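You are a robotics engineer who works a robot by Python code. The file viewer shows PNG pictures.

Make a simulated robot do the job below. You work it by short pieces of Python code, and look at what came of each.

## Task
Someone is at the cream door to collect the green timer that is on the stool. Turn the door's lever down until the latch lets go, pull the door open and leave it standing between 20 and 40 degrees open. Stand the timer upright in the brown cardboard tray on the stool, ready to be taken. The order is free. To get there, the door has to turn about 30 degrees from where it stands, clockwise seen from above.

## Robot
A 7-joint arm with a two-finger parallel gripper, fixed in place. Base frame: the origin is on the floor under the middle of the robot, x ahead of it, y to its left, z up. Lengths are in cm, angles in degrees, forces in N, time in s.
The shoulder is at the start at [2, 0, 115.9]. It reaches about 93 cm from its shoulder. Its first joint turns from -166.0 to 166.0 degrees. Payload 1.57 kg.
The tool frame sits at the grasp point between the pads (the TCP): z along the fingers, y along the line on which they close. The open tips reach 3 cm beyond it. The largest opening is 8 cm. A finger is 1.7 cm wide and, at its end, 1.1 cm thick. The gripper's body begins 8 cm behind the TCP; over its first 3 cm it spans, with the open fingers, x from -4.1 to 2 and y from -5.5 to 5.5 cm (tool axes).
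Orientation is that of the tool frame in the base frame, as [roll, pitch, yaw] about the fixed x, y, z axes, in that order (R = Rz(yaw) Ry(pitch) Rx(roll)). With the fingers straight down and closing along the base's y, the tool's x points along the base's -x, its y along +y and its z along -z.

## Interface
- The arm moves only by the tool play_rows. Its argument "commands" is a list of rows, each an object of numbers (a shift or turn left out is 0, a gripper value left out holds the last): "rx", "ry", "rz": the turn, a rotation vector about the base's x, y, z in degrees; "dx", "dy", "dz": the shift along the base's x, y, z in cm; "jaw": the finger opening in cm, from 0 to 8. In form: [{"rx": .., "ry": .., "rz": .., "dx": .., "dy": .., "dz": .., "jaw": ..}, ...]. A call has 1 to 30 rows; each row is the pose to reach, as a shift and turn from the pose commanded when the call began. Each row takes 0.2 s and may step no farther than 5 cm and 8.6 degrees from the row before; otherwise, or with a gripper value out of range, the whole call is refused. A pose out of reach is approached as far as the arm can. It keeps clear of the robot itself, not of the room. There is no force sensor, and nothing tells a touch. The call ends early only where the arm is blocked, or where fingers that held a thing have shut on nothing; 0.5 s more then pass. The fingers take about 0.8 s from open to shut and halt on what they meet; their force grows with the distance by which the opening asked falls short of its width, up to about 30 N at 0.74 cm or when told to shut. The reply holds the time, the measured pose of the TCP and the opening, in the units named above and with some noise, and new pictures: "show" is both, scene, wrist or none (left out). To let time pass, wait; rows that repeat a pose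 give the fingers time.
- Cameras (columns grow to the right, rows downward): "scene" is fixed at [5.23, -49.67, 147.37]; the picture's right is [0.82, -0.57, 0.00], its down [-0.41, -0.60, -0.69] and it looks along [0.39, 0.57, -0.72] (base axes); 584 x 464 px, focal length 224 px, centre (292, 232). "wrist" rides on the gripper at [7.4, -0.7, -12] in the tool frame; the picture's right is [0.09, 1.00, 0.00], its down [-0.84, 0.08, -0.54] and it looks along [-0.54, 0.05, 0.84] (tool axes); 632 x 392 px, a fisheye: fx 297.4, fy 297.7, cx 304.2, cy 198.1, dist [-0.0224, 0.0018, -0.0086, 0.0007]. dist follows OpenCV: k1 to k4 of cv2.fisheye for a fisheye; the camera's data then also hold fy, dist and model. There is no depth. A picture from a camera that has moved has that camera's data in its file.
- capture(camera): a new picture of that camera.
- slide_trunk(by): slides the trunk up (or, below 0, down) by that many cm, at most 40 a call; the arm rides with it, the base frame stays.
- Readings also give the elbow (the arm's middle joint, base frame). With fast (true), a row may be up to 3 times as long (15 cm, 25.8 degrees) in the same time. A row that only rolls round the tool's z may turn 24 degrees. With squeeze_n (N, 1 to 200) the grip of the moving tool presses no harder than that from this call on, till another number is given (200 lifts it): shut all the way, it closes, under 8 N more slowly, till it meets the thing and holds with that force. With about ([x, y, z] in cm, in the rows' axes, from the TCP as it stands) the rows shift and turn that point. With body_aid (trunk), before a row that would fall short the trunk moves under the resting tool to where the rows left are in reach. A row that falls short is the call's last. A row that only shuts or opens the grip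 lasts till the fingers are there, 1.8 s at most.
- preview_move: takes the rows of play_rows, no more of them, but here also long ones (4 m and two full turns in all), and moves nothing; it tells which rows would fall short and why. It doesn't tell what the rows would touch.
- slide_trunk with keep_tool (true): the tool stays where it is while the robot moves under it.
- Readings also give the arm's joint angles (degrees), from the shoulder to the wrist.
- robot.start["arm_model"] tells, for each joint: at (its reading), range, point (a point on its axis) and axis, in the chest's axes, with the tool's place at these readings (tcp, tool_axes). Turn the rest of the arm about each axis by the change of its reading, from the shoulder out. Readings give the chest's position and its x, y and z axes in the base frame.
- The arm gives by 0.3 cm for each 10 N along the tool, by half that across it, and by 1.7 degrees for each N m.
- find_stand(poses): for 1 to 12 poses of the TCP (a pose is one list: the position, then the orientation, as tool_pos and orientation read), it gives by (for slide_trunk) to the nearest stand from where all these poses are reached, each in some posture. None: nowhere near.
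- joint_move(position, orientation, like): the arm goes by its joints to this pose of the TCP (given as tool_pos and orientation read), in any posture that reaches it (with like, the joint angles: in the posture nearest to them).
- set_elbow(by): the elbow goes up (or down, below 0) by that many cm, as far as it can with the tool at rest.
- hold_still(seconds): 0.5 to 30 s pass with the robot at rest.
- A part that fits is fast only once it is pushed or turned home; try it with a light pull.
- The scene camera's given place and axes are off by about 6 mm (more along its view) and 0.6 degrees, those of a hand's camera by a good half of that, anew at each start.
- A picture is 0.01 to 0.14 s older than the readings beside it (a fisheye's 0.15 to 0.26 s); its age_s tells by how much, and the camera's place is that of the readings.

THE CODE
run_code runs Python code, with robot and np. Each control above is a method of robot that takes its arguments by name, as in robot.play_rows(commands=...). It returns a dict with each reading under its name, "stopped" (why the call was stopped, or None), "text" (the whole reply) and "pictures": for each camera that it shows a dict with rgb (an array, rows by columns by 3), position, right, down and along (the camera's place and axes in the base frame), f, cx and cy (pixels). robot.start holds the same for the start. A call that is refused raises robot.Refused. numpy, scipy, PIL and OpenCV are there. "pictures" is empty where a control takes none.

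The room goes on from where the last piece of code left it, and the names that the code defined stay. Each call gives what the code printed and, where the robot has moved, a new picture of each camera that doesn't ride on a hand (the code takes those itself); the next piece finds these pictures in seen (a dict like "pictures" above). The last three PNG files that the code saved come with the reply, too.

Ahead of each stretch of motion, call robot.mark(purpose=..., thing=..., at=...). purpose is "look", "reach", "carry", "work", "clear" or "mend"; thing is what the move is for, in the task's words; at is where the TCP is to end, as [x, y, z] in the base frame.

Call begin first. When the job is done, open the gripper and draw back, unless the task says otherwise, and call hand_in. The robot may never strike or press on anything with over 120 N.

Request:
begin()

```text
The code runs in /workdir/runs/start0.
time_s: 0.0
tool_pos: [33.54, -34.52, 120.13]
orientation: [-179.8, 0.0, 180.0]
finger_gap: 8.01
joint angles: [49.5, 16.2, 2.5, 91.3, -0.7, 72.6, -46.9]
elbow: [10.82, -10.0, 149.63]
trunk travel left (down, up): [-33.9, 14.1]
chest position: [-0.07, -0.04, 115.88]
chest axes: [[1.0, 0.0, 0.0], [0.0, 1.0, 0.0], [0.0, 0.0, 1.0]]
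at 0 s; pictures: scene
```

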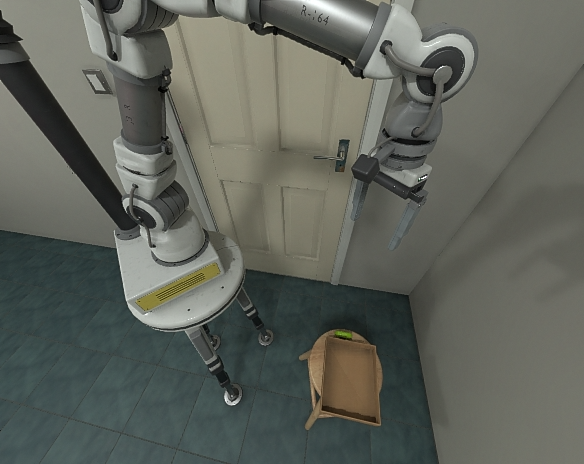

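```python
import numpy as np, cv2
from PIL import Image
s=robot.start
for k,v in s.items():
    if k!='pictures': print(k, v)
p=s['pictures']
for k,v in p.items():
    print(k,{a:b for a,b in v.items() if a!='rgb'})
w=robot.capture(camera='wrist')
print(w['text'])
W0=w['pictures']['wrist']
print({a:b for a,b in W0.items() if a!='rgb'})
S0=p['scene']
Image.fromarray(S0['rgb']).resize((584*2,464*2),Image.LANCZOS).save('s0.png')
Image.fromarray(W0['rgb']).resize((632*2,392*2),Image.LANCZOS).save('w0.png')
```

```text
stopped None
text time_s: 0.0
tool_pos: [33.54, -34.52, 120.13]
orientation: [-179.8, 0.0, 180.0]
finger_gap: 8.01
joint angles: [49.5, 16.2, 2.5, 91.3, -0.7, 72.6, -46.9]
elbow: [10.82, -10.0, 149.63]
trunk travel left (down, up): [-33.9, 14.1]
chest position: [-0.07, -0.04, 115.88]
chest axes: [[1.0, 0.0, 0.0], [0.0, 1.0, 0.0], [0.0, 0.0, 1.0]]
time_s 0.0
tool_pos [33.54, -34.52, 120.13]
orientation [-179.8, 0.0, 180.0]
finger_gap 8.01
joint angles [49.5, 16.2, 2.5, 91.3, -0.7, 72.6, -46.9]
elbow [10.82, -10.0, 149.63]
trunk travel left (down, up) [-33.9, 14.1]
chest position [-0.07, -0.04, 115.88]
chest axes [[1.0, 0.0, 0.0], [0.0, 1.0, 0.0], [0.0, 0.0, 1.0]]
arm_model {'at': [49.51, 16.18, 2.47, 91.28, -0.73, 72.57, -46.91], 'range': [[-164.0, 164.0], [-84.0, 118.0], [-147.0, 147.0], [2.0, 147.0], [-164.0, 164.0], [-115.0, 115.0], [-172.0, 172.0]], 'point': [[2.0, 0.0, -14.0], [2.0, 0.0, 0.0], [3.95, -2.29, 10.37], [10.75, -10.03, 33.62], [18.51, -18.39, 33.63], [33.58, -34.5, 26.7], [33.58, -34.5, 19.7]], 'axis': [[0.0, 0.0, -1.0], [0.7605, 0.6493, 0.0], [0.1809, -0.2119, 0.9604], [0.7329, 0.6802, 0.012], [0.6516, -0.6969, -0.2996], [0.7304, 0.683, -0.0001], [-0.0001, 0.0, -1.0]], 'slides': [False, False, False, False, False, False, False], 'tcp': [33.57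, -34.5, 4.2], 'tool_axes': [[-1.0, 0.0001, 0.0001], [0.0001, 1.0, 0.0], [-0.0001, 0.0, -1.0]]}
scene {'position': array([  5.23, -49.67, 147.37]), 'right': array([ 0.824 , -0.5666,  0.    ]), 'down': array([-0.4101, -0.5965, -0.6899]), 'along': array([ 0.3909,  0.5685, -0.7239]), 'f': 224.1, 'cx': 292.0, 'cy': 232.0, 'age_s': 0.041}
wrist {'position': array([ 26.45, -35.23, 132.14]), 'right': array([-9.230e-02,  9.958e-01, -4.000e-04]), 'down': array([0.8372, 0.0778, 0.5413]), 'along': array([ 0.539 ,  0.0497, -0.8408]), 'f': 297.4, 'cx': 304.2, 'cy': 198.1, 'fy': 297.7, 'dist': array([-0.0224,  0.0018, -0.0086,  0.0007]), 'model': 'fisheye', 'age_s': 0.26}
taken
{'position': array([ 26.45, -35.23, 132.14]), 'right': array([-9.230e-02,  9.958e-01, -4.000e-04]), 'down': array([0.8372, 0.0778, 0.5413]), 'along': array([ 0.539 ,  0.0497, -0.8408]), 'f': 297.4, 'cx': 304.2, 'cy': 198.1, 'fy': 297.7, 'dist': array([-0.0224,  0.0018, -0.0086,  0.0007]), 'model': 'fisheye', 'age_s': 0.26}
at 0 s; pictures: s0.png, w0.png
```

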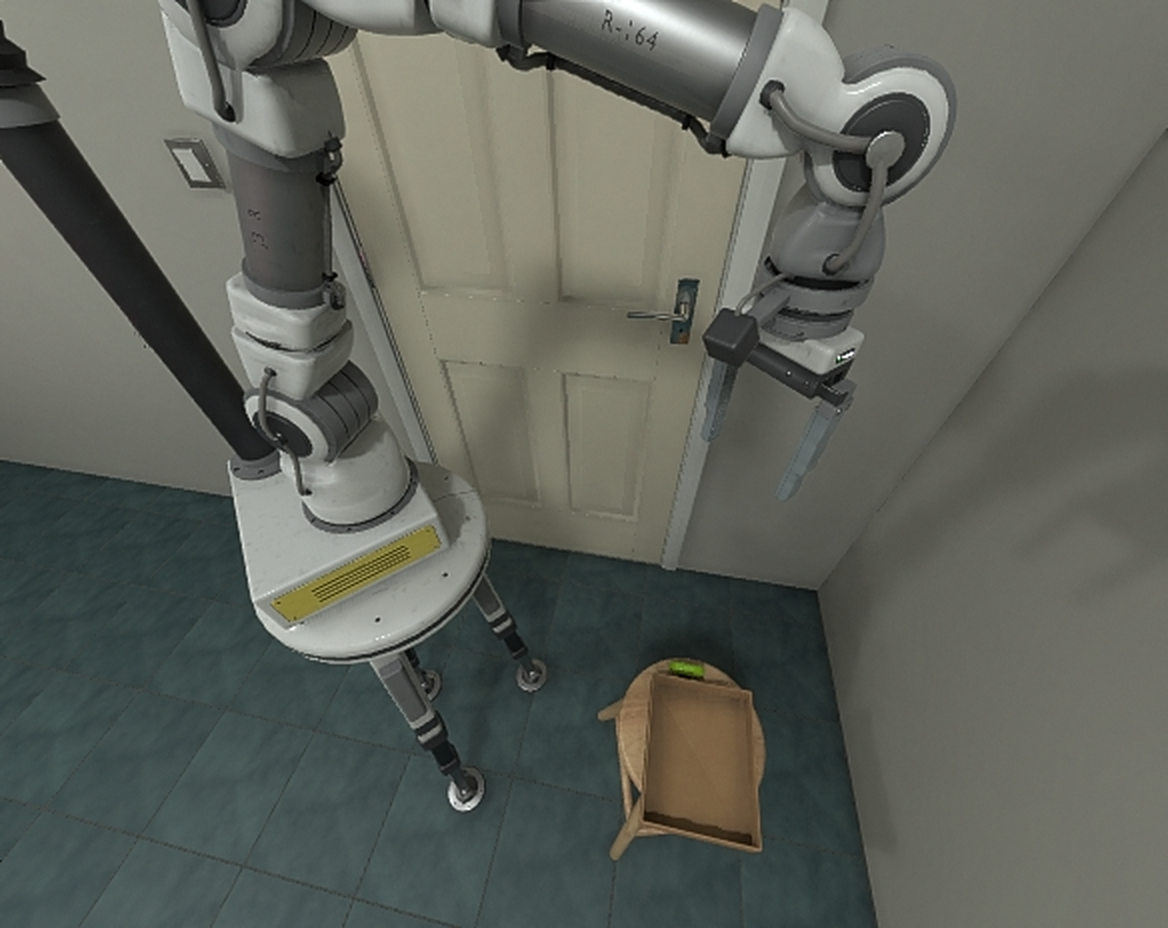

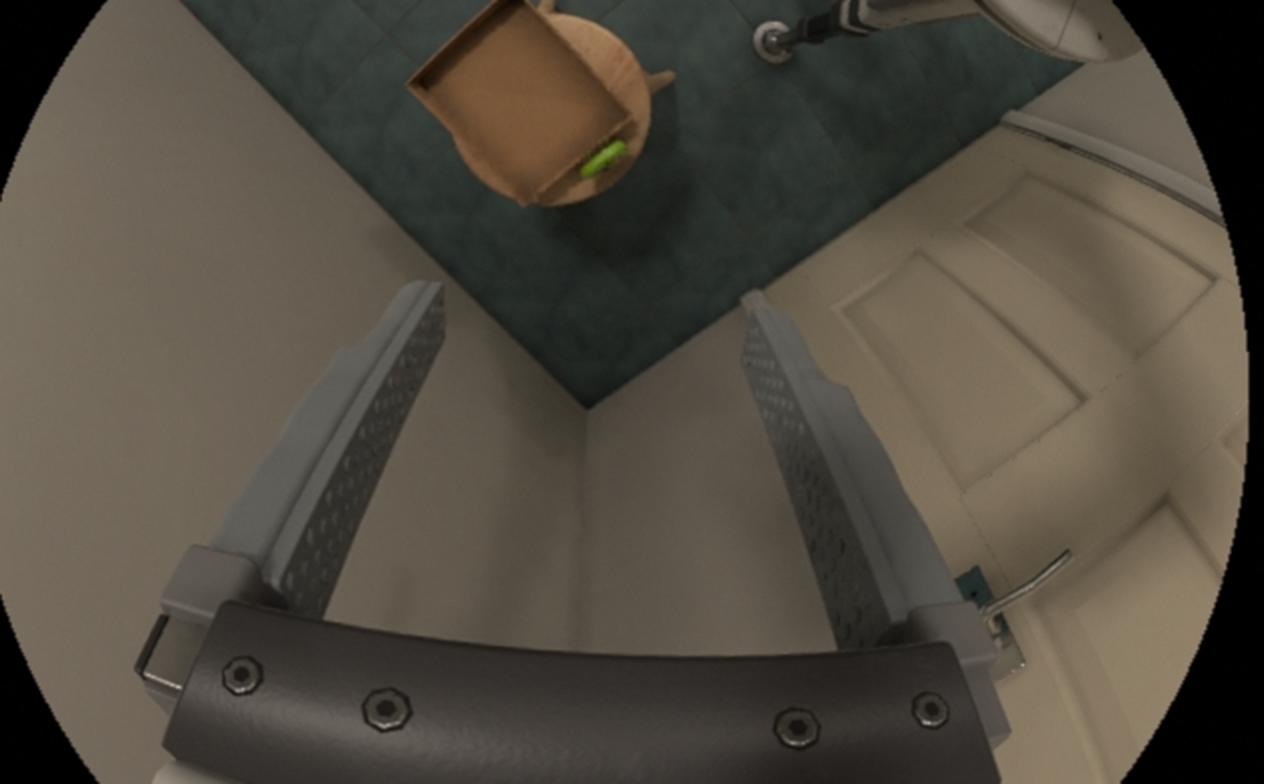

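```python
from scipy.spatial.transform import Rotation as Rot
from PIL import ImageDraw
np.set_printoptions(precision=2,suppress=True)
def ray(c,u,v):
    if c.get('model')=='fisheye':
        x=(u-c['cx'])/c['f']; y=(v-c['cy'])/c['fy']
        td=np.hypot(x,y); t=td; k=c['dist']
        for _ in range(30):
            t=td/(1+k[0]*t**2+k[1]*t**4+k[2]*t**6+k[3]*t**8)
        d=np.array([np.sin(t)*x/max(td,1e-9),np.sin(t)*y/max(td,1e-9),np.cos(t)])
    else:
        d=np.array([(u-c['cx'])/c['f'],(v-c['cy'])/c['f'],1.]); d/=np.linalg.norm(d)
    return d[0]*np.array(c['right'])+d[1]*np.array(c['down'])+d[2]*np.array(c['along'])
def proj(c,P):
    q=np.array(P,float)-c['position']; x,y,z=q@c['right'],q@c['down'],q@c['along']
    if c.get('model')=='fisheye':
        r=np.hypot(x,y); t=np.arctan2(r,z);k=c['dist']
        td=t*(1+k[0]*t**2+k[1]*t**4+k[2]*t**6+k[3]*t**8)
        return np.array([c['cx']+c['f']*td*x/r,c['cy']+c['fy']*td*y/r])
    return np.array([c['cx']+c['f']*x/z,c['cy']+c['f']*y/z])
def onz(c,u,v,z):
    d=ray(c,u,v); return c['position']+d*(z-c['position'][2])/d[2]
def onplane(c,u,v,p0,n):
    d=ray(c,u,v); return c['position']+d*((np.array(p0)-c['position'])@n)/(d@n)
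def tri(obs):
    A=np.zeros((3,3));b=np.zeros(3)
    for c,u,v in obs:
        d=ray(c,u,v);M=np.eye(3)-np.outer(d,d);A+=M;b+=M@c['position']
    P=np.linalg.solve(A,b)
    return P,[np.round(proj(c,P)-[u,v],1) for c,u,v in obs]
def avg(cam,n=6):
    cs=[robot.capture(camera=cam)['pictures'][cam] for _ in range(n)]
    c=dict(cs[-1]); c['rgb']=np.mean([x['rgb'].astype(float) for x in cs],0).round().astype(np.uint8)
    for k in ['position','right','down','along']: c[k]=np.mean([x[k] for x in cs],0)
    return c
def crop(c,u0,v0,u1,v1,name,s=None,gain=1.0,pts=None,step=10):
    im=np.clip(c['rgb'].astype(float)*gain,0,255).astype(np.uint8)
    if s is None: s=max(1,int(1000/max(u1-u0,v1-v0)))
    I=Image.fromarray(im).crop((u0,v0,u1,v1)).resize(((u1-u0)*s,(v1-v0)*s),Image.BICUBIC)
    D=ImageDraw.Draw(I)
    for u in range((u0//step+1)*step,u1,step):
        x=(u-u0+.5)*s; D.line([x,0,x,8],fill='yellow'); D.text((x+2,8),str(u),fill='yellow')
    for v in range((v0//step+1)*step,v1,step):
        y=(v-v0+.5)*s; D.line([0,y,8,y],fill='yellow'); D.text((10,y-4),str(v),fill='yellow')
    if pts is not None:
        for P in pts:
            u,v=proj(c,P) if len(P)==3 else P
            x=(u-u0+.5)*s;y=(v-v0+.5)*s; D.ellipse([x-2,y-2,x+2,y+2],outline='red',fill='red')
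    I.save(name); print(name,'origin',u0,v0,'scale',s)
S0=avg('scene');W0=avg('wrist')
crop(S0,290,315,410,435,'a.png',gain=1.3)
crop(W0,195,0,345,120,'b.png',gain=1.6)
crop(S0,300,125,360,185,'c.png',gain=1.3)
```

```text
a.png origin 290 315 scale 8
b.png origin 195 0 scale 6
c.png origin 300 125 scale 16
at 0 s; pictures: a.png, b.png, c.png
```

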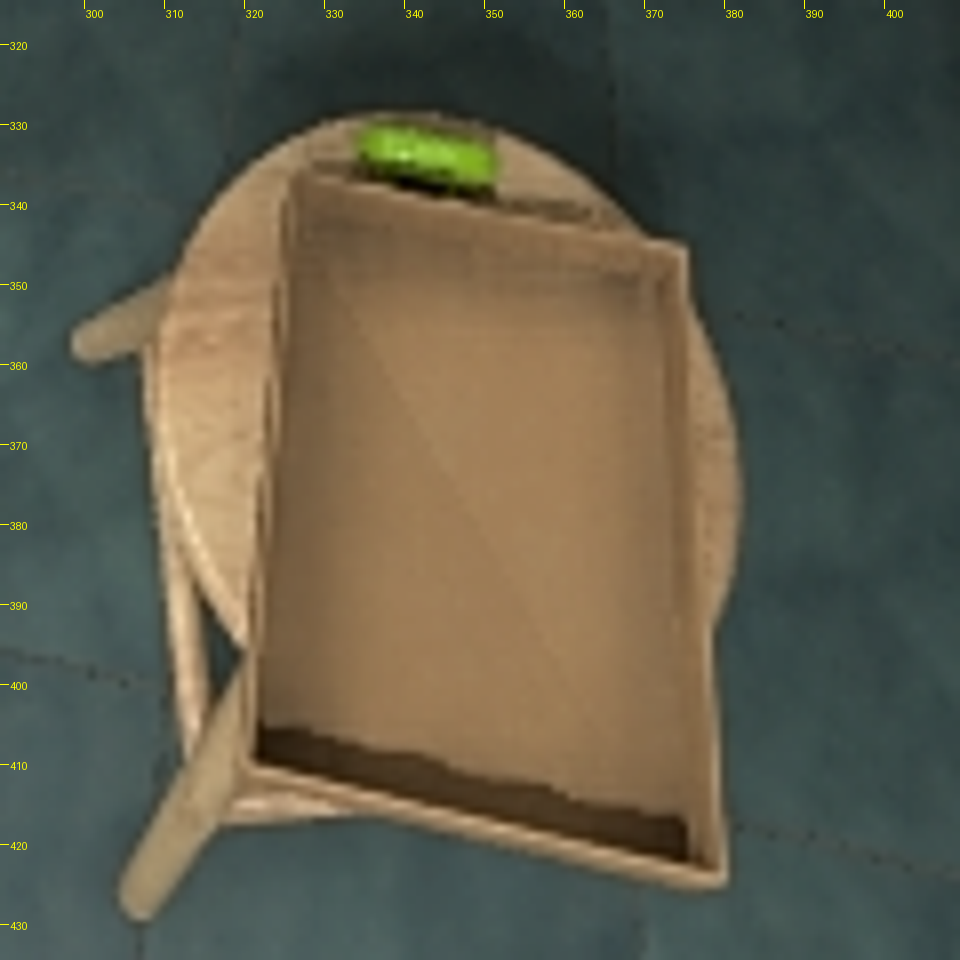

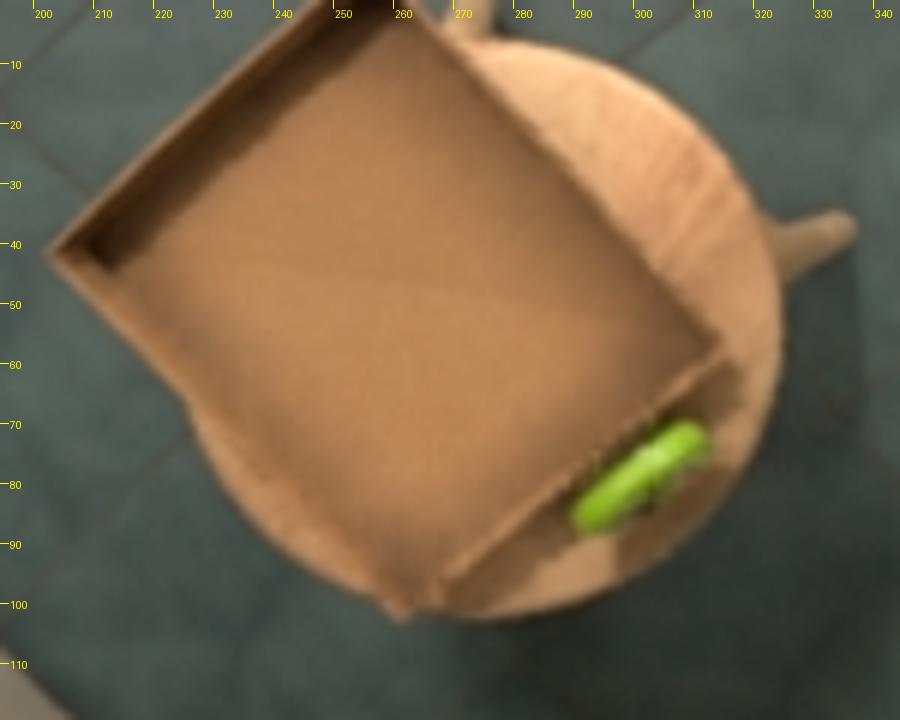

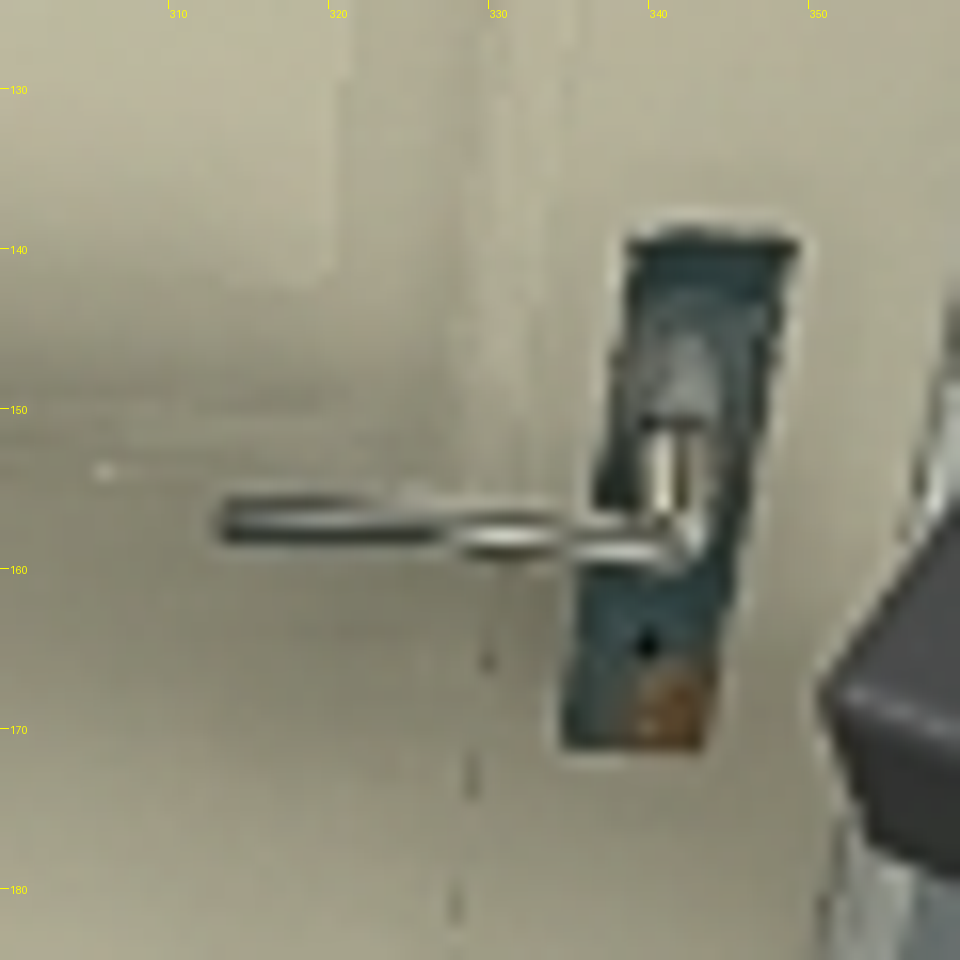

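```python
crop(W0,465,260,555,350,'a.png',gain=1.8)
crop(S0,150,60,350,300,'b.png',gain=1.3,s=5)
crop(W0,360,30,632,200,'c.png',gain=1.8,s=5)
print('timer',tri([(S0,343,333.5),(W0,301.3,78.5)]))
print('tray corners',tri([(S0,326.5,336),(W0,315,57)]),tri([(S0,375,345.5),(W0,261,102.5)]),tri([(S0,380,425),(W0,202,41.5)]))
print('floor corner',tri([(S0,409,294.5),(W0,294,204)]),onz(S0,409,294.5,0),onz(W0,294,204,0))
print('foot',tri([(S0,265.5,337.5),(W0,386.5,20.5)]))
for uv in [(0,230),(113,247.5),(246,269),(331,282),(340,284.5),(409,294.5),(438,463)]: print(uv,onz(S0,*uv,0))
for uv in [(294,204),(370,154),(385,142),(500,62),(540,33),(91,0),(220,134)]: print(uv,onz(W0,*uv,0))
```

```text
a.png origin 465 260 scale 11
b.png origin 150 60 scale 5
c.png origin 360 30 scale 5
timer (array([ 39.25, -34.88,  57.44]), [array([-0.3, -0.1]), array([-0.3,  0.2])])
tray corners (array([ 33.34, -32.04,  57.63]), [array([-0.2, -0.1]), array([-0.2,  0.1])]) (array([ 46.67, -44.8 ,  56.18]), [array([-0.2, -0.1]), array([-0.3,  0.2])]) (array([ 30.42, -61.33,  55.42]), [array([-0.1, -0.1]), array([-0.1,  0. ])])
floor corner (array([106.2 , -33.6 ,  15.13]), [array([-2., -0.]), array([-1.7,  1.6])]) [118.89 -32.57   0.  ] [115.4  -32.51   0.  ]
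foot (array([18.09, -3.83, 12.31]), [array([-0.2, -0.2]), array([-0.4,  0.1])])
(0, 230) [-134.21  219.74    0.  ]
(113, 247.5) [-51.23 137.46   0.  ]
(246, 269) [32.33 53.46  0.  ]
(331, 282) [79.57  6.87  0.  ]
(340, 284.5) [83.67  1.49  0.  ]
(409, 294.5) [118.89 -32.57   0.  ]
(438, 463) [ 57.09 -92.34   0.  ]
(294, 204) [115.4  -32.51   0.  ]
(370, 154) [82.39  2.55  0.  ]
(385, 142) [75.1   8.86  0.  ]
(500, 62) [21.02 63.18  0.  ]
(540, 33) [-5.37 88.87  0.  ]
(91, 0) [   2.71 -145.67    0.  ]
(220, 134) [ 78.26 -71.36   0.  ]
at 0 s; pictures: a.png, b.png, c.png
```

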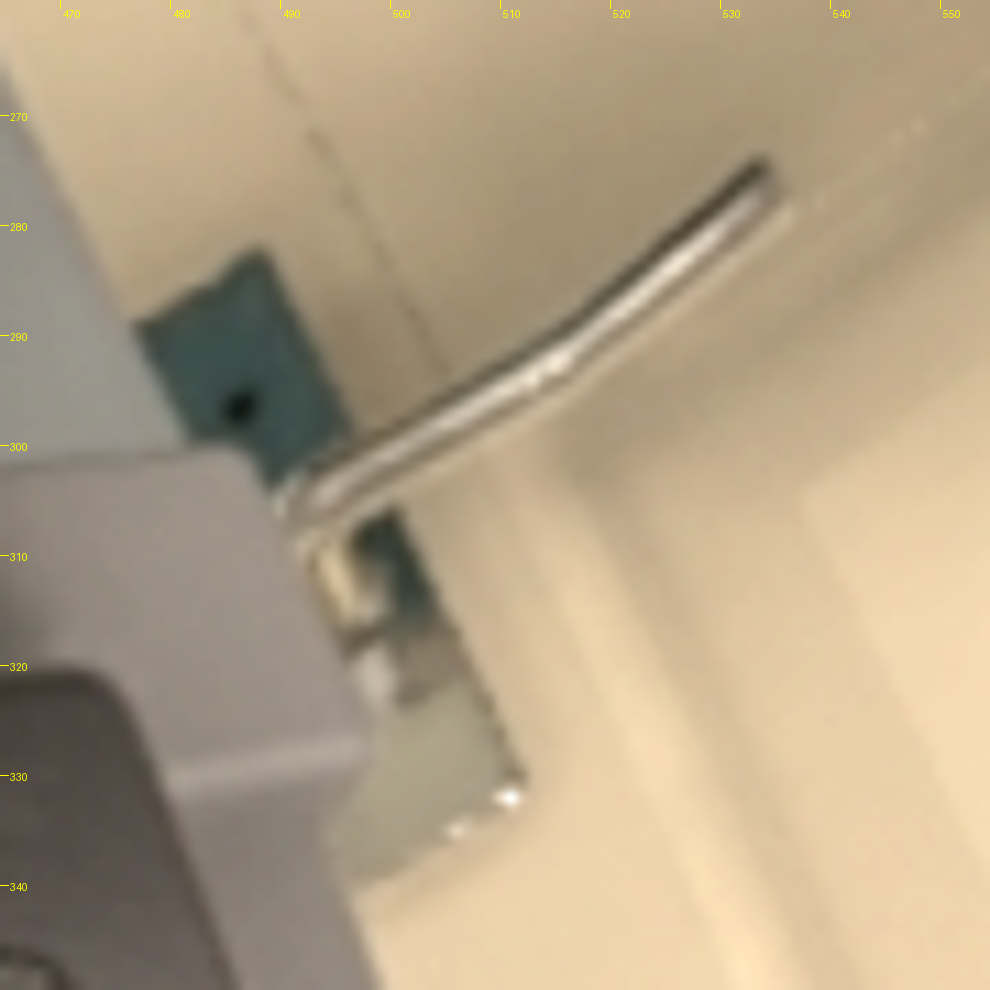

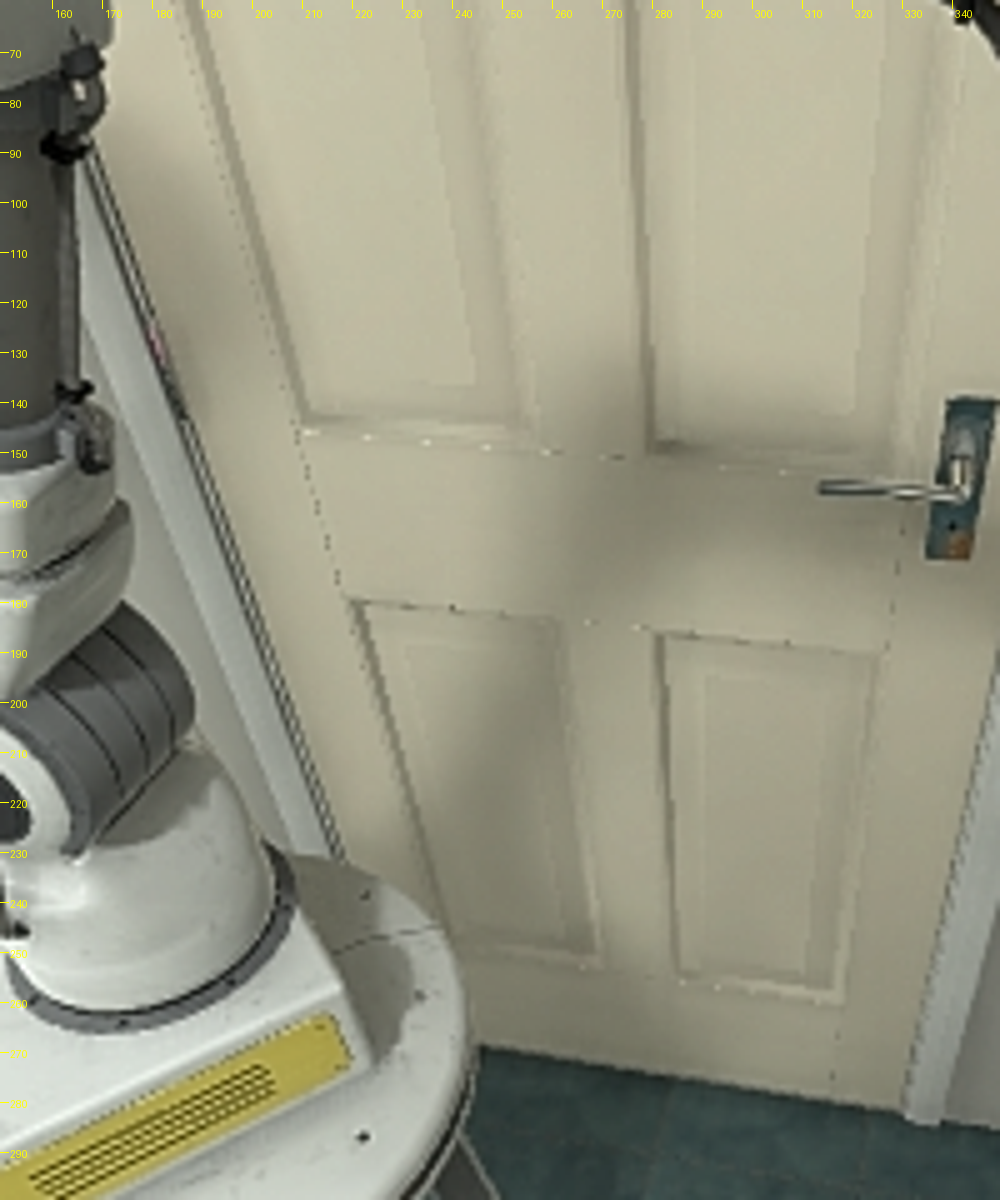

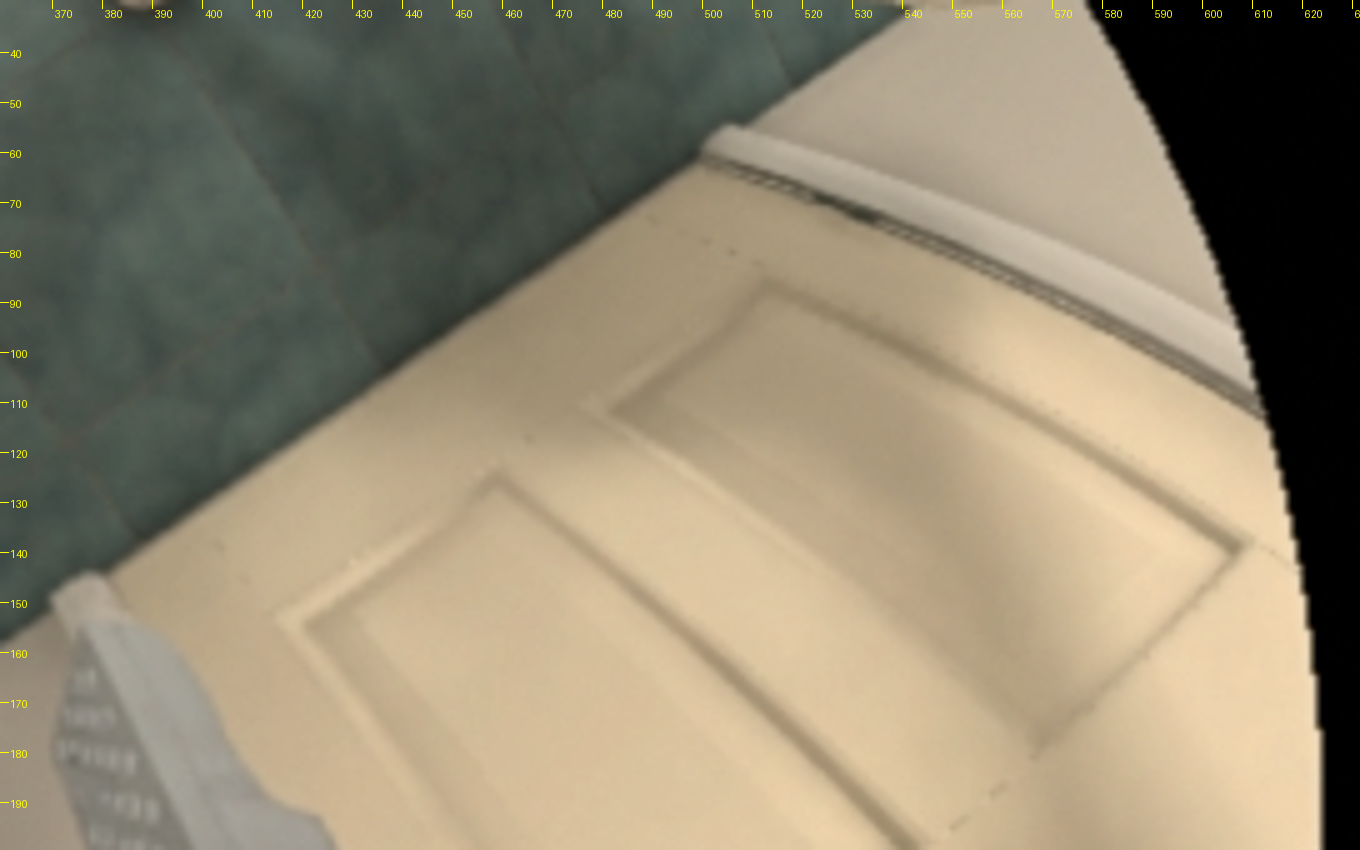

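```python
print('lever tip',tri([(S0,313.2,156.9),(W0,534.8,275.8)]))
print('lever elbow',tri([(S0,341.3,158.6),(W0,492,305.5)]))
print('keyhole',tri([(S0,340,164.7),(W0,486.3,296.6)]))
print('plate BL',tri([(S0,334.4,171.3),(W0,488.3,281.7)]))
print('plate TL',tri([(S0,338.6,139.2),(W0,512.5,331.5)]))
print('panel',tri([(S0,280,185.8),(W0,551,207)]),tri([(S0,219.5,179.3),(W0,609.5,138)]),tri([(S0,318,260),(W0,415,153)]))
for uv in [(290.5,86.5),(311.8,71)]: print(onz(W0,*uv,56))
for uv in [(334,332.5),(351.8,335.2)]: print(onz(S0,*uv,56))
AM=robot.start['arm_model']
def fk(q,chest=np.array([-0.07,-0.04,115.88])):
    R=np.eye(3);t=np.zeros(3);pts=[];axs=[]
    for i in range(7):
        p=np.array(AM['point'][i]);a=np.array(AM['axis'][i]);a=a/np.linalg.norm(a)
        pts.append(R@p+t+chest);axs.append(R@a)
        Ri=Rot.from_rotvec(a*np.radians(q[i]-AM['at'][i])).as_matrix()
        t=t+R@(p-Ri@p);R=R@Ri
    return R@np.array(AM['tcp'])+t+chest, R@np.array(AM['tool_axes']).T, np.array(pts), np.array(axs)
print(fk([0]*7))
crop(S0,335,140,445,260,'a.png',gain=1.4)
crop(S0,100,180,290,420,'b.png',gain=1.2)
```

```text
lever tip (array([ 59.11,  14.01, 103.42]), [array([-0.3,  0.2]), array([-0.1,  0.6])])
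lever elbow (array([ 67.24,   6.62, 103.45]), [array([-0.4,  0.3]), array([-0.3,  0.9])])
keyhole (array([71.54, 10.64, 97.58]), [array([-0.3,  0.2]), array([-0.3,  0.6])])
plate BL (array([68.43, 10.31, 95.65]), [array([-0.3,  0.1]), array([-0.2,  0.4])])
plate TL (array([ 68.54,  10.62, 109.62]), [array([ 0.1, -0.3]), array([-0. , -0.6])])
panel (array([50.47, 25.74, 88.16]), [array([ 0.2, -3. ]), array([-2.8, -4.5])]) (array([29.2 , 47.61, 86.18]), [array([-0.2, -0. ]), array([-0.2,  0.2])]) (array([63.84,  8.28, 38.09]), [array([-0.3, -0.1]), array([-0.5,  0.2])])
[ 41.8  -37.35  56.  ]
[ 37.21 -32.33  56.  ]
[ 37.19 -32.44  56.  ]
[ 42.24 -37.16  56.  ]
(array([  1.92,  -0.04, 208.38]), array([[ 1., -0., -0.],
       [ 0.,  1., -0.],
       [ 0.,  0.,  1.]]), array([[  1.93,  -0.04, 101.88],
       [  1.93,  -0.04, 115.88],
       [  1.93,  -0.04, 126.68],
       [  5.35,  -0.05, 151.88],
       [  1.92,  -0.04, 162.76],
       [  1.92,  -0.04, 185.88],
       [  1.91,  -0.04, 192.88]]), array([[ 0.,  0., -1.],
       [-0.,  1.,  0.],
       [-0., -0.,  1.],
       [-0.,  1., -0.],
       [-0., -0.,  1.],
       [-0.,  1.,  0.],
       [-0., -0.,  1.]]))
a.png origin 335 140 scale 8
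b.png origin 100 180 scale 4
at 0 s; pictures: a.png, b.png
```

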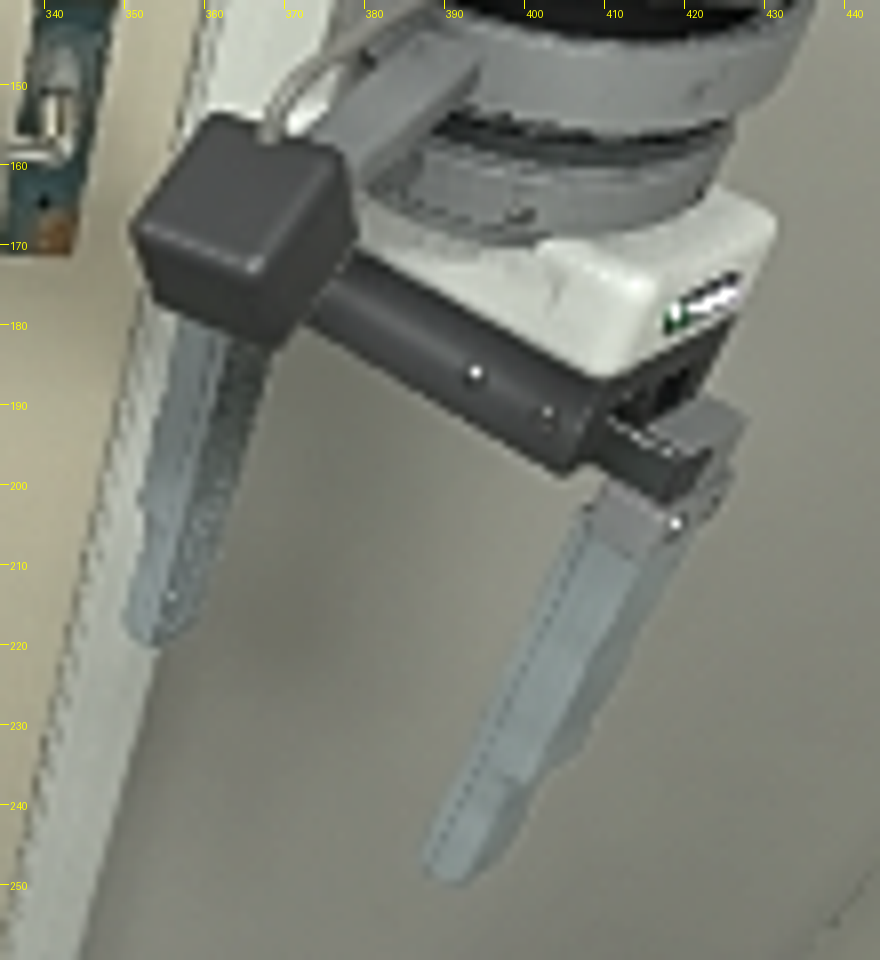

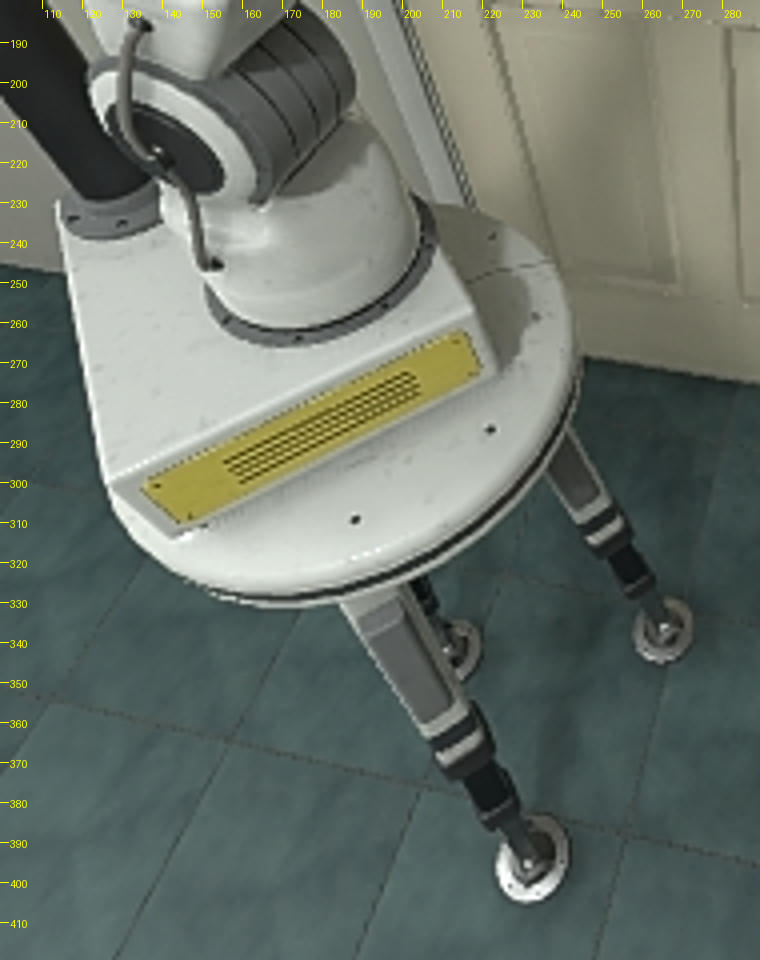

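```python
from scipy.optimize import least_squares
def corr(c,e):
    B=np.array([c['right'],c['down'],c['along']]).T
    U,_,Vt=np.linalg.svd(B);B=U@Vt
    B2=B@Rot.from_rotvec(np.radians(e[3:6])).as_matrix()
    d=dict(c);d['position']=np.array(c['position'])+B@e[:3];d['right'],d['down'],d['along']=B2.T
    return d
E={'s':np.zeros(6),'w':np.zeros(6)}
def C(c): return corr(c,E['w'] if c.get('model')=='fisheye' else E['s'])
def Rof(o): return Rot.from_euler('xyz',o,degrees=True).as_matrix()
PTS={
 'timer':dict(o=[(S0,343,333.5,1),(W0,301.3,78.5,1)]),
 'trayA':dict(o=[(S0,326.5,336,.7),(W0,315,57,.7)]),
 'trayB':dict(o=[(S0,375,345.5,.7),(W0,261,102.5,.7)]),
 'trayC':dict(o=[(S0,380,425,.7),(W0,202,41.5,.7)]),
 'corner':dict(o=[(S0,409,294.5,.7),(W0,294,204,.7)],z=(0,.1)),
 'foot':dict(o=[(S0,265.3,337,.7),(W0,386.5,20.5,.7)],z=(2,1)),
 'tip':dict(o=[(S0,313.2,156.9,.5),(W0,534.8,275.8,.5)]),
 'elbow':dict(o=[(S0,341.3,158.6,.7),(W0,492,305.5,1)]),
 'key':dict(o=[(S0,340,164.7,.3),(W0,486.3,296.6,.3)]),
 'plBL':dict(o=[(S0,334.4,171.3,.5),(W0,488.3,281.7,.5)]),
 'plTL':dict(o=[(S0,338.6,139.2,.5),(W0,512.5,331.5,.8)]),
 'pan1':dict(o=[(S0,219.5,179.3,.7),(W0,609.5,138,.7)]),
 'pan2':dict(o=[(S0,318,260,.7),(W0,415,153,.7)]),
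}
def BA(PTS,extra=None,show=True):
    names=list(PTS)
    x0=np.concatenate([E['s'],E['w']]+[tri([(C(c),u,v) for c,u,v,_ in PTS[n]['o']])[0] if len(PTS[n]['o'])>1 else PTS[n]['P'][0] for n in names])
    def res(x):
        r=list(x[:6]/[.4,.4,.7,.4,.4,.4])+list(x[6:12]/[.25,.25,.4,.25,.25,.25])
        cache={}
        for i,n in enumerate(names):
            P=x[12+3*i:15+3*i]
            for c,u,v,s in PTS[n]['o']:
                if id(c) not in cache: cache[id(c)]=corr(c,x[6:12] if c.get('model')=='fisheye' else x[:6])
                r+=list((proj(cache[id(c)],P)-[u,v])/s)
            if 'z' in PTS[n]: r.append((P[2]-PTS[n]['z'][0])/PTS[n]['z'][1])
            if 'P' in PTS[n]: r+=list((P-PTS[n]['P'][0])/PTS[n]['P'][1])
        if extra: r+=list(extra({n:x[12+3*i:15+3*i] for i,n in enumerate(names)},x))
        return np.array(r)
    so=least_squares(res,x0)
    E['s'],E['w']=so.x[:6],so.x[6:12]
    sd=np.sqrt(np.diag(np.linalg.inv(so.jac.T@so.jac)))
    out={n:so.x[12+3*i:15+3*i] for i,n in enumerate(names)}
    if show:
        print('cost',so.cost,E)
        for i,n in enumerate(names): print(n,out[n],sd[12+3*i:15+3*i],[tuple(np.round(proj(C(c),out[n])-[u,v],1).tolist()) for c,u,v,_ in PTS[n]['o']])
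    return out
T0=np.array(s['tool_pos']);R0=Rof(s['orientation'])
print(proj(S0,T0+R0@[0,4.3,3]),proj(S0,T0+R0@[0,-4.3,3]),proj(W0,T0+R0@[0,4.,3]),proj(W0,T0+R0@[0,-4.,3]))
X=BA(PTS)
for uv in [(0,230),(113,247.5),(246,269),(331,282),(340,284.5),(409,294.5),(438,463)]: print(uv,onz(C(S0),*uv,0))
for uv in [(294,204),(370,154),(385,142),(500,62),(540,33),(91,0),(220,134)]: print(uv,onz(C(W0),*uv,0))
print(proj(C(S0),T0+R0@[0,4.3,3]),proj(C(S0),T0+R0@[0,-4.3,3]))
```

```text
[354.68 220.12] [390.48 247.91] [374.32 166.22] [234.23 154.7 ]
cost 6.176442858305421 {'s': array([ 0.31, -0.06, -0.81, -0.23, -0.32,  0.25]), 'w': array([ 0.12, -0.11,  0.14, -0.23, -0.09,  0.03])}
timer [ 40.2  -34.73  53.24] [0.7  0.45 2.34] [(-0.0, -0.0), (-0.0, 0.0)]
trayA [ 33.97 -31.74  53.54] [0.51 0.43 1.83] [(0.0, 0.0), (0.0, -0.0)]
trayB [ 47.97 -45.17  52.03] [0.74 0.45 1.89] [(0.2, -0.0), (0.1, -0.1)]
trayC [ 30.84 -62.46  51.55] [0.48 0.6  1.6 ] [(0.2, -0.0), (0.1, -0.1)]
corner [116.56 -32.81   0.  ] [0.87 0.71 0.1 ] [(-1.0, 0.4), (-0.5, 0.7)]
foot [17.91 -0.87  2.2 ] [0.62 0.69 0.98] [(0.2, 0.5), (0.4, 0.2)]
tip [ 58.71  13.4  103.7 ] [1.87 2.62 1.64] [(-0.1, 0.2), (0.0, 0.1)]
elbow [ 64.87   4.23 105.07] [4.67 4.61 3.34] [(-0.2, 0.3), (-0.0, 0.4)]
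key [68.58  7.67 99.78] [4.03 3.99 3.1 ] [(0.0, -0.0), (-0.0, -0.0)]
plBL [66.88  8.62 96.96] [3.96 4.15 3.41] [(0.1, -0.3), (-0.1, -0.2)]
plTL [ 66.6    8.48 110.71] [2.79 2.9  1.62] [(0.3, -0.2), (0.2, -0.5)]
pan1 [29.48 50.27 84.6 ] [0.56 2.9  1.75] [(0.0, 0.0), (0.0, 0.0)]
pan2 [67.72 12.53 29.2 ] [2.25 2.46 5.01] [(-0.2, -0.1), (-0.1, 0.0)]
(0, 230) [-137.51  222.75    0.  ]
(113, 247.5) [-53.08 138.48   0.  ]
(246, 269) [31.11 53.32  0.  ]
(331, 282) [78.32  6.45  0.  ]
(340, 284.5) [82.41  1.05  0.  ]
(409, 294.5) [117.43 -33.02   0.  ]
(438, 463) [ 55.94 -92.85   0.  ]
(294, 204) [116.06 -32.59   0.  ]
(370, 154) [82.98  2.52  0.  ]
(385, 142) [75.68  8.84  0.  ]
(500, 62) [21.68 63.04  0.  ]
(540, 33) [-4.59 88.59  0.  ]
(91, 0) [   3.13 -145.41    0.  ]
(220, 134) [ 78.76 -71.4    0.  ]
[353.3  219.43] [388.26 246.61]
at 0 s; pictures: none, as the robot has not moved
```

```python
CMD={'p':np.array([33.51,-34.53,120.10]),'R':Rof([180,0,180])}
def Rz(a): return Rot.from_euler('z',a,degrees=True).as_matrix()
def Rax(a,deg): return Rot.from_rotvec(np.array(a,float)/np.linalg.norm(a)*np.radians(deg)).as_matrix()
def eul(R): return Rot.from_matrix(R).as_euler('xyz',degrees=True)
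def rows_of(poses):
    rows=[]
    for p,R,j in poses:
        d=np.array(p)-CMD['p'];rv=np.degrees(Rot.from_matrix(R@CMD['R'].T).as_rotvec())
        r=dict(dx=float(d[0]),dy=float(d[1]),dz=float(d[2]),rx=float(rv[0]),ry=float(rv[1]),rz=float(rv[2]))
        if j is not None:r['jaw']=float(j)
        rows.append(r)
    return rows
def ease(t): return 0.5-0.5*np.cos(np.pi*t)
def slerp(Ra,Rb,t): return Rot.from_rotvec(Rot.from_matrix(Rb@Ra.T).as_rotvec()*t).as_matrix()@Ra
def line(p,R,n,jaw=None,p0=None,R0=None):
    p0=CMD['p'] if p0 is None else p0;R0=CMD['R'] if R0 is None else R0
    return [(p0+(np.array(p)-p0)*ease((i+1)/n),slerp(R0,R,ease((i+1)/n)),jaw) for i in range(n)]
def play(poses,**kw):
    r=robot.play_rows(commands=rows_of(poses),**kw)
    print(r['text'])
    if r['stopped'] is None: CMD['p'],CMD['R']=np.array(poses[-1][0]),poses[-1][1]
    else: print('STOPPED',r['stopped'])
    print('err',np.array(r['tool_pos'])-poses[-1][0],np.degrees(Rot.from_matrix(Rof(r['orientation'])@poses[-1][1].T).as_rotvec()))
    return r
RD=Rof([180,0,180]);RT=Rz(-45)@RD
print(robot.preview_move(commands=rows_of([([40,-35,68],RT,None),([40,-35,54],RT,None),([40,-35,50],RT,None),([33,-47,58],RT,None),([33,-47,50],RT,None)]))['text'])
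print(robot.find_stand(poses=[[40,-35,49]+list(eul(RT)),[33,-47,49]+list(eul(RT))]))
```

```text
would fall short: row 5 (row 5: joint 2 at its end (1 is at the shoulder); short by 1.1 cm and 0.0 degrees; the last pose is in reach with the trunk moved by -15.0 cm; with body_aid the robot looks for a place from which the rows are in reach)
{'stopped': None, 'text': 'by: -30.0', 'by': -30.0, 'pictures': {}}
at 0 s; pictures: scene
```

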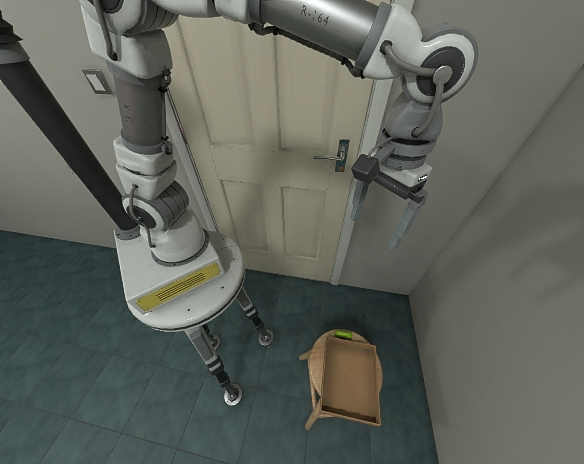

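```python
nD=np.array([-0.7046,-0.7096,0]);uD=np.array([0.7096,-0.7046,0]);H=np.array([21.4,62.8,0]);Z=np.array([0,0,1.])
def dco(P): return np.array([(P-H)@uD,(P-H)@nD,P[2]])
for nm,off in [('key',.8),('plBL',.8),('plTL',.4),('pan1',0),('pan2',0),('elbow',5),('elbow',6),('tip',4),('tip',5)]:
    print(nm,off,[dco(onplane(C(c),u,v,H+nD*off,nD)) for c,u,v,_ in PTS[nm]['o']])
print('spindle base',dco(onplane(C(S0),341.7,152.2,H+nD*.8,nD)))
print('hinge',dco(onplane(C(S0),181,128,H+nD*.5,nD)),dco(onplane(C(W0),529,71,H+nD*.5,nD)))
print('edge',dco(onplane(C(S0),349,190,H,nD)),dco(onplane(C(S0),331,280,H,nD)))
for uv in [(246,269),(240,258),(215,232),(170,326),(126,303),(200,318),(230,297)]: print(uv,[ (round(np.hypot(*onz(C(S0),*uv,z)[:2]),1)) for z in (90,93,96,99)])
lo,hi=np.array(AM['range']).T
def ik(p,R,q0,ch,it=80):
    q=np.array(q0,float)
    for _ in range(it):
        t,Rt,pts,axs=fk(q,ch)
        e=np.r_[p-t,20*Rot.from_matrix(R@Rt.T).as_rotvec()]
        J=np.vstack([np.cross(axs,t-pts).T,20*axs.T])
        Ji=J.T@np.linalg.inv(J@J.T+0.5*np.eye(6))
        m=(q-(lo+hi)/2)/((hi-lo)/2)
        dq=Ji@e+(np.eye(7)-np.linalg.pinv(J)@J)@(-0.05*m**5)*(_<8)
        q=np.clip(q+np.degrees(dq)*min(1,0.3/max(1e-9,np.abs(dq).max())),lo,hi)
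        if np.linalg.norm(e)<0.02 and _>8:break
    return q,np.linalg.norm(e)
```

```text
key 0.8 [array([72.56,  0.8 , 96.92]), array([72.31,  0.8 , 97.07])]
plBL 0.8 [array([70.59,  0.8 , 93.45]), array([70.25,  0.8 , 93.71])]
plTL 0.4 [array([ 70.38,   0.4 , 107.85]), array([ 70.2 ,   0.4 , 108.54])]
pan1 0 [array([12.62,  0.  , 82.31]), array([11.6 , -0.  , 82.18])]
pan2 0 [array([68.42, -0.  , 25.05]), array([68.03,  0.  , 24.28])]
elbow 5 [array([ 72.48,   5.  , 102.04]), array([ 72.03,   5.  , 102.08])]
elbow 6 [array([ 72.43,   6.  , 102.57]), array([ 72.04,   6.  , 102.57])]
tip 4 [array([ 60.91,   4.  , 101.23]), array([ 60.34,   4.  , 101.32])]
tip 5 [array([ 61.  ,   5.  , 101.76]), array([ 60.54,   5.  , 101.81])]
spindle base [ 72.42   0.8  102.68]
hinge [  1.31   0.5  107.86] [ 0.15  0.5  25.  ]
edge [78.74 -0.   83.68] [79.76  0.    2.92]
(246, 269) [np.float64(18.1), np.float64(18.9), np.float64(19.9), np.float64(21.1)]
(240, 258) [np.float64(16.4), np.float64(16.7), np.float64(17.4), np.float64(18.4)]
(215, 232) [np.float64(17.2), np.float64(15.0), np.float64(13.3), np.float64(12.1)]
(170, 326) [np.float64(16.6), np.float64(17.9), np.float64(19.3), np.float64(20.9)]
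(126, 303) [np.float64(16.9), np.float64(16.1), np.float64(15.8), np.float64(15.9)]
(200, 318) [np.float64(16.7), np.float64(18.4), np.float64(20.1), np.float64(21.9)]
(230, 297) [np.float64(17.3), np.float64(18.9), np.float64(20.5), np.float64(22.1)]
at 0 s; pictures: none, as the robot has not moved
```

```python
DG=dict(su=72.4,sz=102.5,gu=64.5,gn=5.6,gz=102.5)
def door_pose(th,al,phi,psi,flip=1,back=0.,deep=0.):
    # th door angle (cw), al lever angle (down)
    z=-nD;x=-uD*flip;y=np.cross(z,x);R=np.array([x,y,z]).T
    U,_,Vt=np.linalg.svd(R);R=U@Vt
    R=Rax(-uD,phi)@Rz(psi)@R
    p=H+uD*DG['gu']+nD*DG['gn']+Z*DG['gz']+R[:,2]*(deep-back)
    sp=H+uD*DG['su']+Z*DG['sz']
    Ra=Rax(nD,al);p=sp+Ra@(p-sp);R=Ra@R
    Rd=Rz(-th);return H+Rd@(p-H),Rd@R
print(door_pose(0,0,30,0),door_pose(0,40,30,0))
def segd(a,b,c,d):
    t=np.linspace(0,1,12)[:,None];A=a+(b-a)*t;B=c+(d-c)*t
    return np.min(np.linalg.norm(A[:,None]-B[None],axis=2))
import itertools
out=[]
for tr,phi,psi in itertools.product([-15,-25,-33],[0,20,40,55],[0,15,30]):
    ch=np.array([-0.07,-0.04,115.88+tr]);q=np.array([10,30,0,80,0,40,-40.]);mm=1e9;md=1e9;er=0;Q=[]
    for th,al,bk in [(0,0,12),(0,0,0),(0,20,0),(0,42,0),(4,42,0),(8,20,0),(12,0,0),(20,0,0),(25,0,0),(30,0,0),(30,0,5)]:
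        p,R=door_pose(th,al,phi,psi,1,bk);q,e=ik(p,R,q,ch);er=max(er,e);Q.append(q)
        t,Rt,pts,_=fk(q,ch);mm=min(mm,np.min(np.r_[q-lo,hi-q]));md=min(md,segd(pts[5],t,pts[1],pts[1]-[0,0,25]))
    print(tr,phi,psi,'err %.1f margin %.0f dist %.0f'%(er,mm,md),Q[1].round(),Q[-1].round())
```

```text
(array([ 63.22,  13.38, 102.5 ]), array([[-0.71,  0.35,  0.61],
       [ 0.7 ,  0.35,  0.61],
       [-0.  ,  0.87, -0.5 ]])) (array([64.53, 12.08, 97.42]), array([[-0.54, -0.04,  0.84],
       [ 0.54,  0.75,  0.39],
       [-0.64,  0.66, -0.38]]))
-15 0 0 err 26.3 margin 0 dist 27 [ 37.  43.  44. 111. 119.  48. -78.] [ 76. -37.  16. 147. 105.  92. -57.]
-15 0 15 err 13.3 margin 0 dist 26 [ 35.  48.  40.  99.  92.  54. -56.] [ 96.   4.  33. 147.  86.  89. -78.]
-15 0 30 err 5.0 margin 0 dist 26 [ 31.  53.  36.  85.  73.  66. -40.] [ 90.  17.  32. 147.  73.  85. -75.]
-15 20 0 err 20.1 margin 0 dist 27 [ 26.  31.  31. 107. 101.  34. -47.] [ 43. -49.  -6. 147.  81.  54. -24.]
-15 20 15 err 9.9 margin 0 dist 26 [ 25.  36.  27.  96.  77.  48. -28.] [ 75. -19.  14. 147.  79.  80. -44.]
-15 20 30 err 2.6 margin 0 dist 25 [ 23.  45.  25.  82.  64.  65. -17.] [ 69.  -2.  12. 147.  69.  84. -47.]
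-15 40 0 err 6.7 margin 0 dist 26 [ 8. 26. 12. 97. 58. 32.  3.] [ 69. -44.  21. 147.  69.  66.  -7.]
-15 40 15 err 2.2 margin 0 dist 25 [11. 33. 12. 86. 54. 52.  5.] [ 52. -25.   6. 147.  62.  66. -11.]
-15 40 30 err 0.0 margin 4 dist 28 [13. 42. 14. 72. 51. 70.  8.] [ 46. -10.  -2. 140.  57.  76. -16.]
-15 55 0 err 0.0 margin 2 dist 27 [-5. 28. -0. 85. 33. 44. 30.] [ 12. -33.  -3. 142.  23.  42.  46.]
-15 55 15 err 0.0 margin 6 dist 28 [ 1. 35.  3. 74. 38. 62. 25.] [ 25. -23.  -6. 137.  40.  58.  20.]
-15 55 30 err 0.0 margin 11 dist 30 [ 6. 45.  8. 61. 40. 79. 25.] [ 32. -10.  -7. 132.  45.  73.   7.]
-25 0 0 err 17.3 margin 0 dist 27 [ 34.  29.  39. 107. 115.  47. -58.] [ 58. -49.  -2. 147.  97.  76. -32.]
-25 0 15 err 7.8 margin 0 dist 26 [ 33.  35.  37.  96.  92.  56. -42.] [ 75. -21.   9. 147.  87.  97. -48.]
-25 0 30 err 1.2 margin 0 dist 26 [ 30.  43.  34.  82.  76.  69. -29.] [ 79.  -6.  18. 147.  78. 102. -53.]
-25 20 0 err 5.9 margin 0 dist 26 [ 22.  21.  25. 100.  85.  36. -21.] [ 41. -48.  -5. 147.  72.  56.  -5.]
-25 20 15 err 1.0 margin 0 dist 26 [ 22.  28.  23.  89.  72.  54. -12.] [ 55. -30.  -2. 147.  72.  80. -19.]
-25 20 30 err 0.0 margin 5 dist 29 [22. 38. 23. 75. 63. 70. -5.] [ 57. -16.  -0. 139.  68.  92. -25.]
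-25 40 0 err 0.0 margin 7 dist 29 [ 5. 20.  8. 87. 45. 43. 21.] [ 47. -43.   7. 137.  52.  63.  18.]
-25 40 15 err 0.0 margin 10 dist 31 [ 9. 28. 10. 76. 49. 61. 18.] [ 29. -31.  -9. 133.  48.  67.  14.]
-25 40 30 err 0.0 margin 15 dist 32 [12. 39. 14. 61. 48. 79. 20.] [ 38. -18.  -8. 128.  53.  84.   2.]
-25 55 0 err 0.0 margin 16 dist 32 [-6. 25. -2. 73. 27. 57. 39.] [ -6. -36. -12. 126.   6.  56.  68.]
-25 55 15 err 0.0 margin 20 dist 33 [ 1. 33.  2. 61. 35. 74. 35.] [ 11. -27. -14. 122.  30.  69.  39.]
-25 55 30 err 1.7 margin 8 dist 33 [ 6. 44.  9. 45. 38. 91. 37.] [ 25. -16. -12. 118.  42.  85.  22.]
-33 0 0 err 7.1 margin 0 dist 27 [ 32.  21.  35. 102. 109.  45. -42.] [ 51. -49.  -5. 147.  93.  69. -18.]
-33 0 15 err 1.1 margin 0 dist 27 [ 31.  28.  34.  90.  89.  57. -29.] [ 62. -30.  -1. 147.  88.  93. -29.]
-33 0 30 err 0.0 margin 6 dist 30 [ 29.  38.  33.  76.  76.  71. -18.] [ 68. -16.   6. 140.  82. 105. -35.]
-33 20 0 err 0.0 margin 6 dist 30 [19. 16. 21. 91. 72. 40. -2.] [ 43. -48.  -3. 140.  66.  61.   9.]
-33 20 15 err 0.0 margin 10 dist 32 [20. 24. 20. 80. 67. 58.  2.] [ 45. -34.  -7. 135.  68.  79.  -2.]
-33 20 30 err 0.0 margin 16 dist 34 [21. 35. 23. 65. 61. 75.  7.] [ 50. -21.  -5. 129.  68.  95. -10.]
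-33 40 0 err 0.0 margin 20 dist 35 [ 3. 19.  6. 75. 39. 53. 32.] [ 13. -41.  -6. 123.  26.  57.  49.]
-33 40 15 err 0.0 margin 23 dist 36 [ 7. 28.  8. 63. 45. 70. 28.] [ 22. -32. -12. 120.  43.  73.  28.]
-33 40 30 err 0.6 margin 10 dist 36 [13. 40. 18. 46. 44. 86. 32.] [ 38. -20.  -7. 115.  53.  92.  14.]
-33 55 0 err 0.0 margin 28 dist 37 [-7. 26. -3. 57. 25. 71. 46.] [-11. -34. -13. 111.   3.  68.  73.]
-33 55 15 err 144.5 margin 0 dist 34 [-164.  108.  105.    2.  141.   57.  172.] [  46.   83. -147.  113.  -58.  115.  152.]
-33 55 30 err 157.0 margin 0 dist 61 [  3.  57.  14.   7.  35. 109.  54.] [-164.  118.   79.    2.   87.  115.  172.]
at 0 s; pictures: none, as the robot has not moved
```

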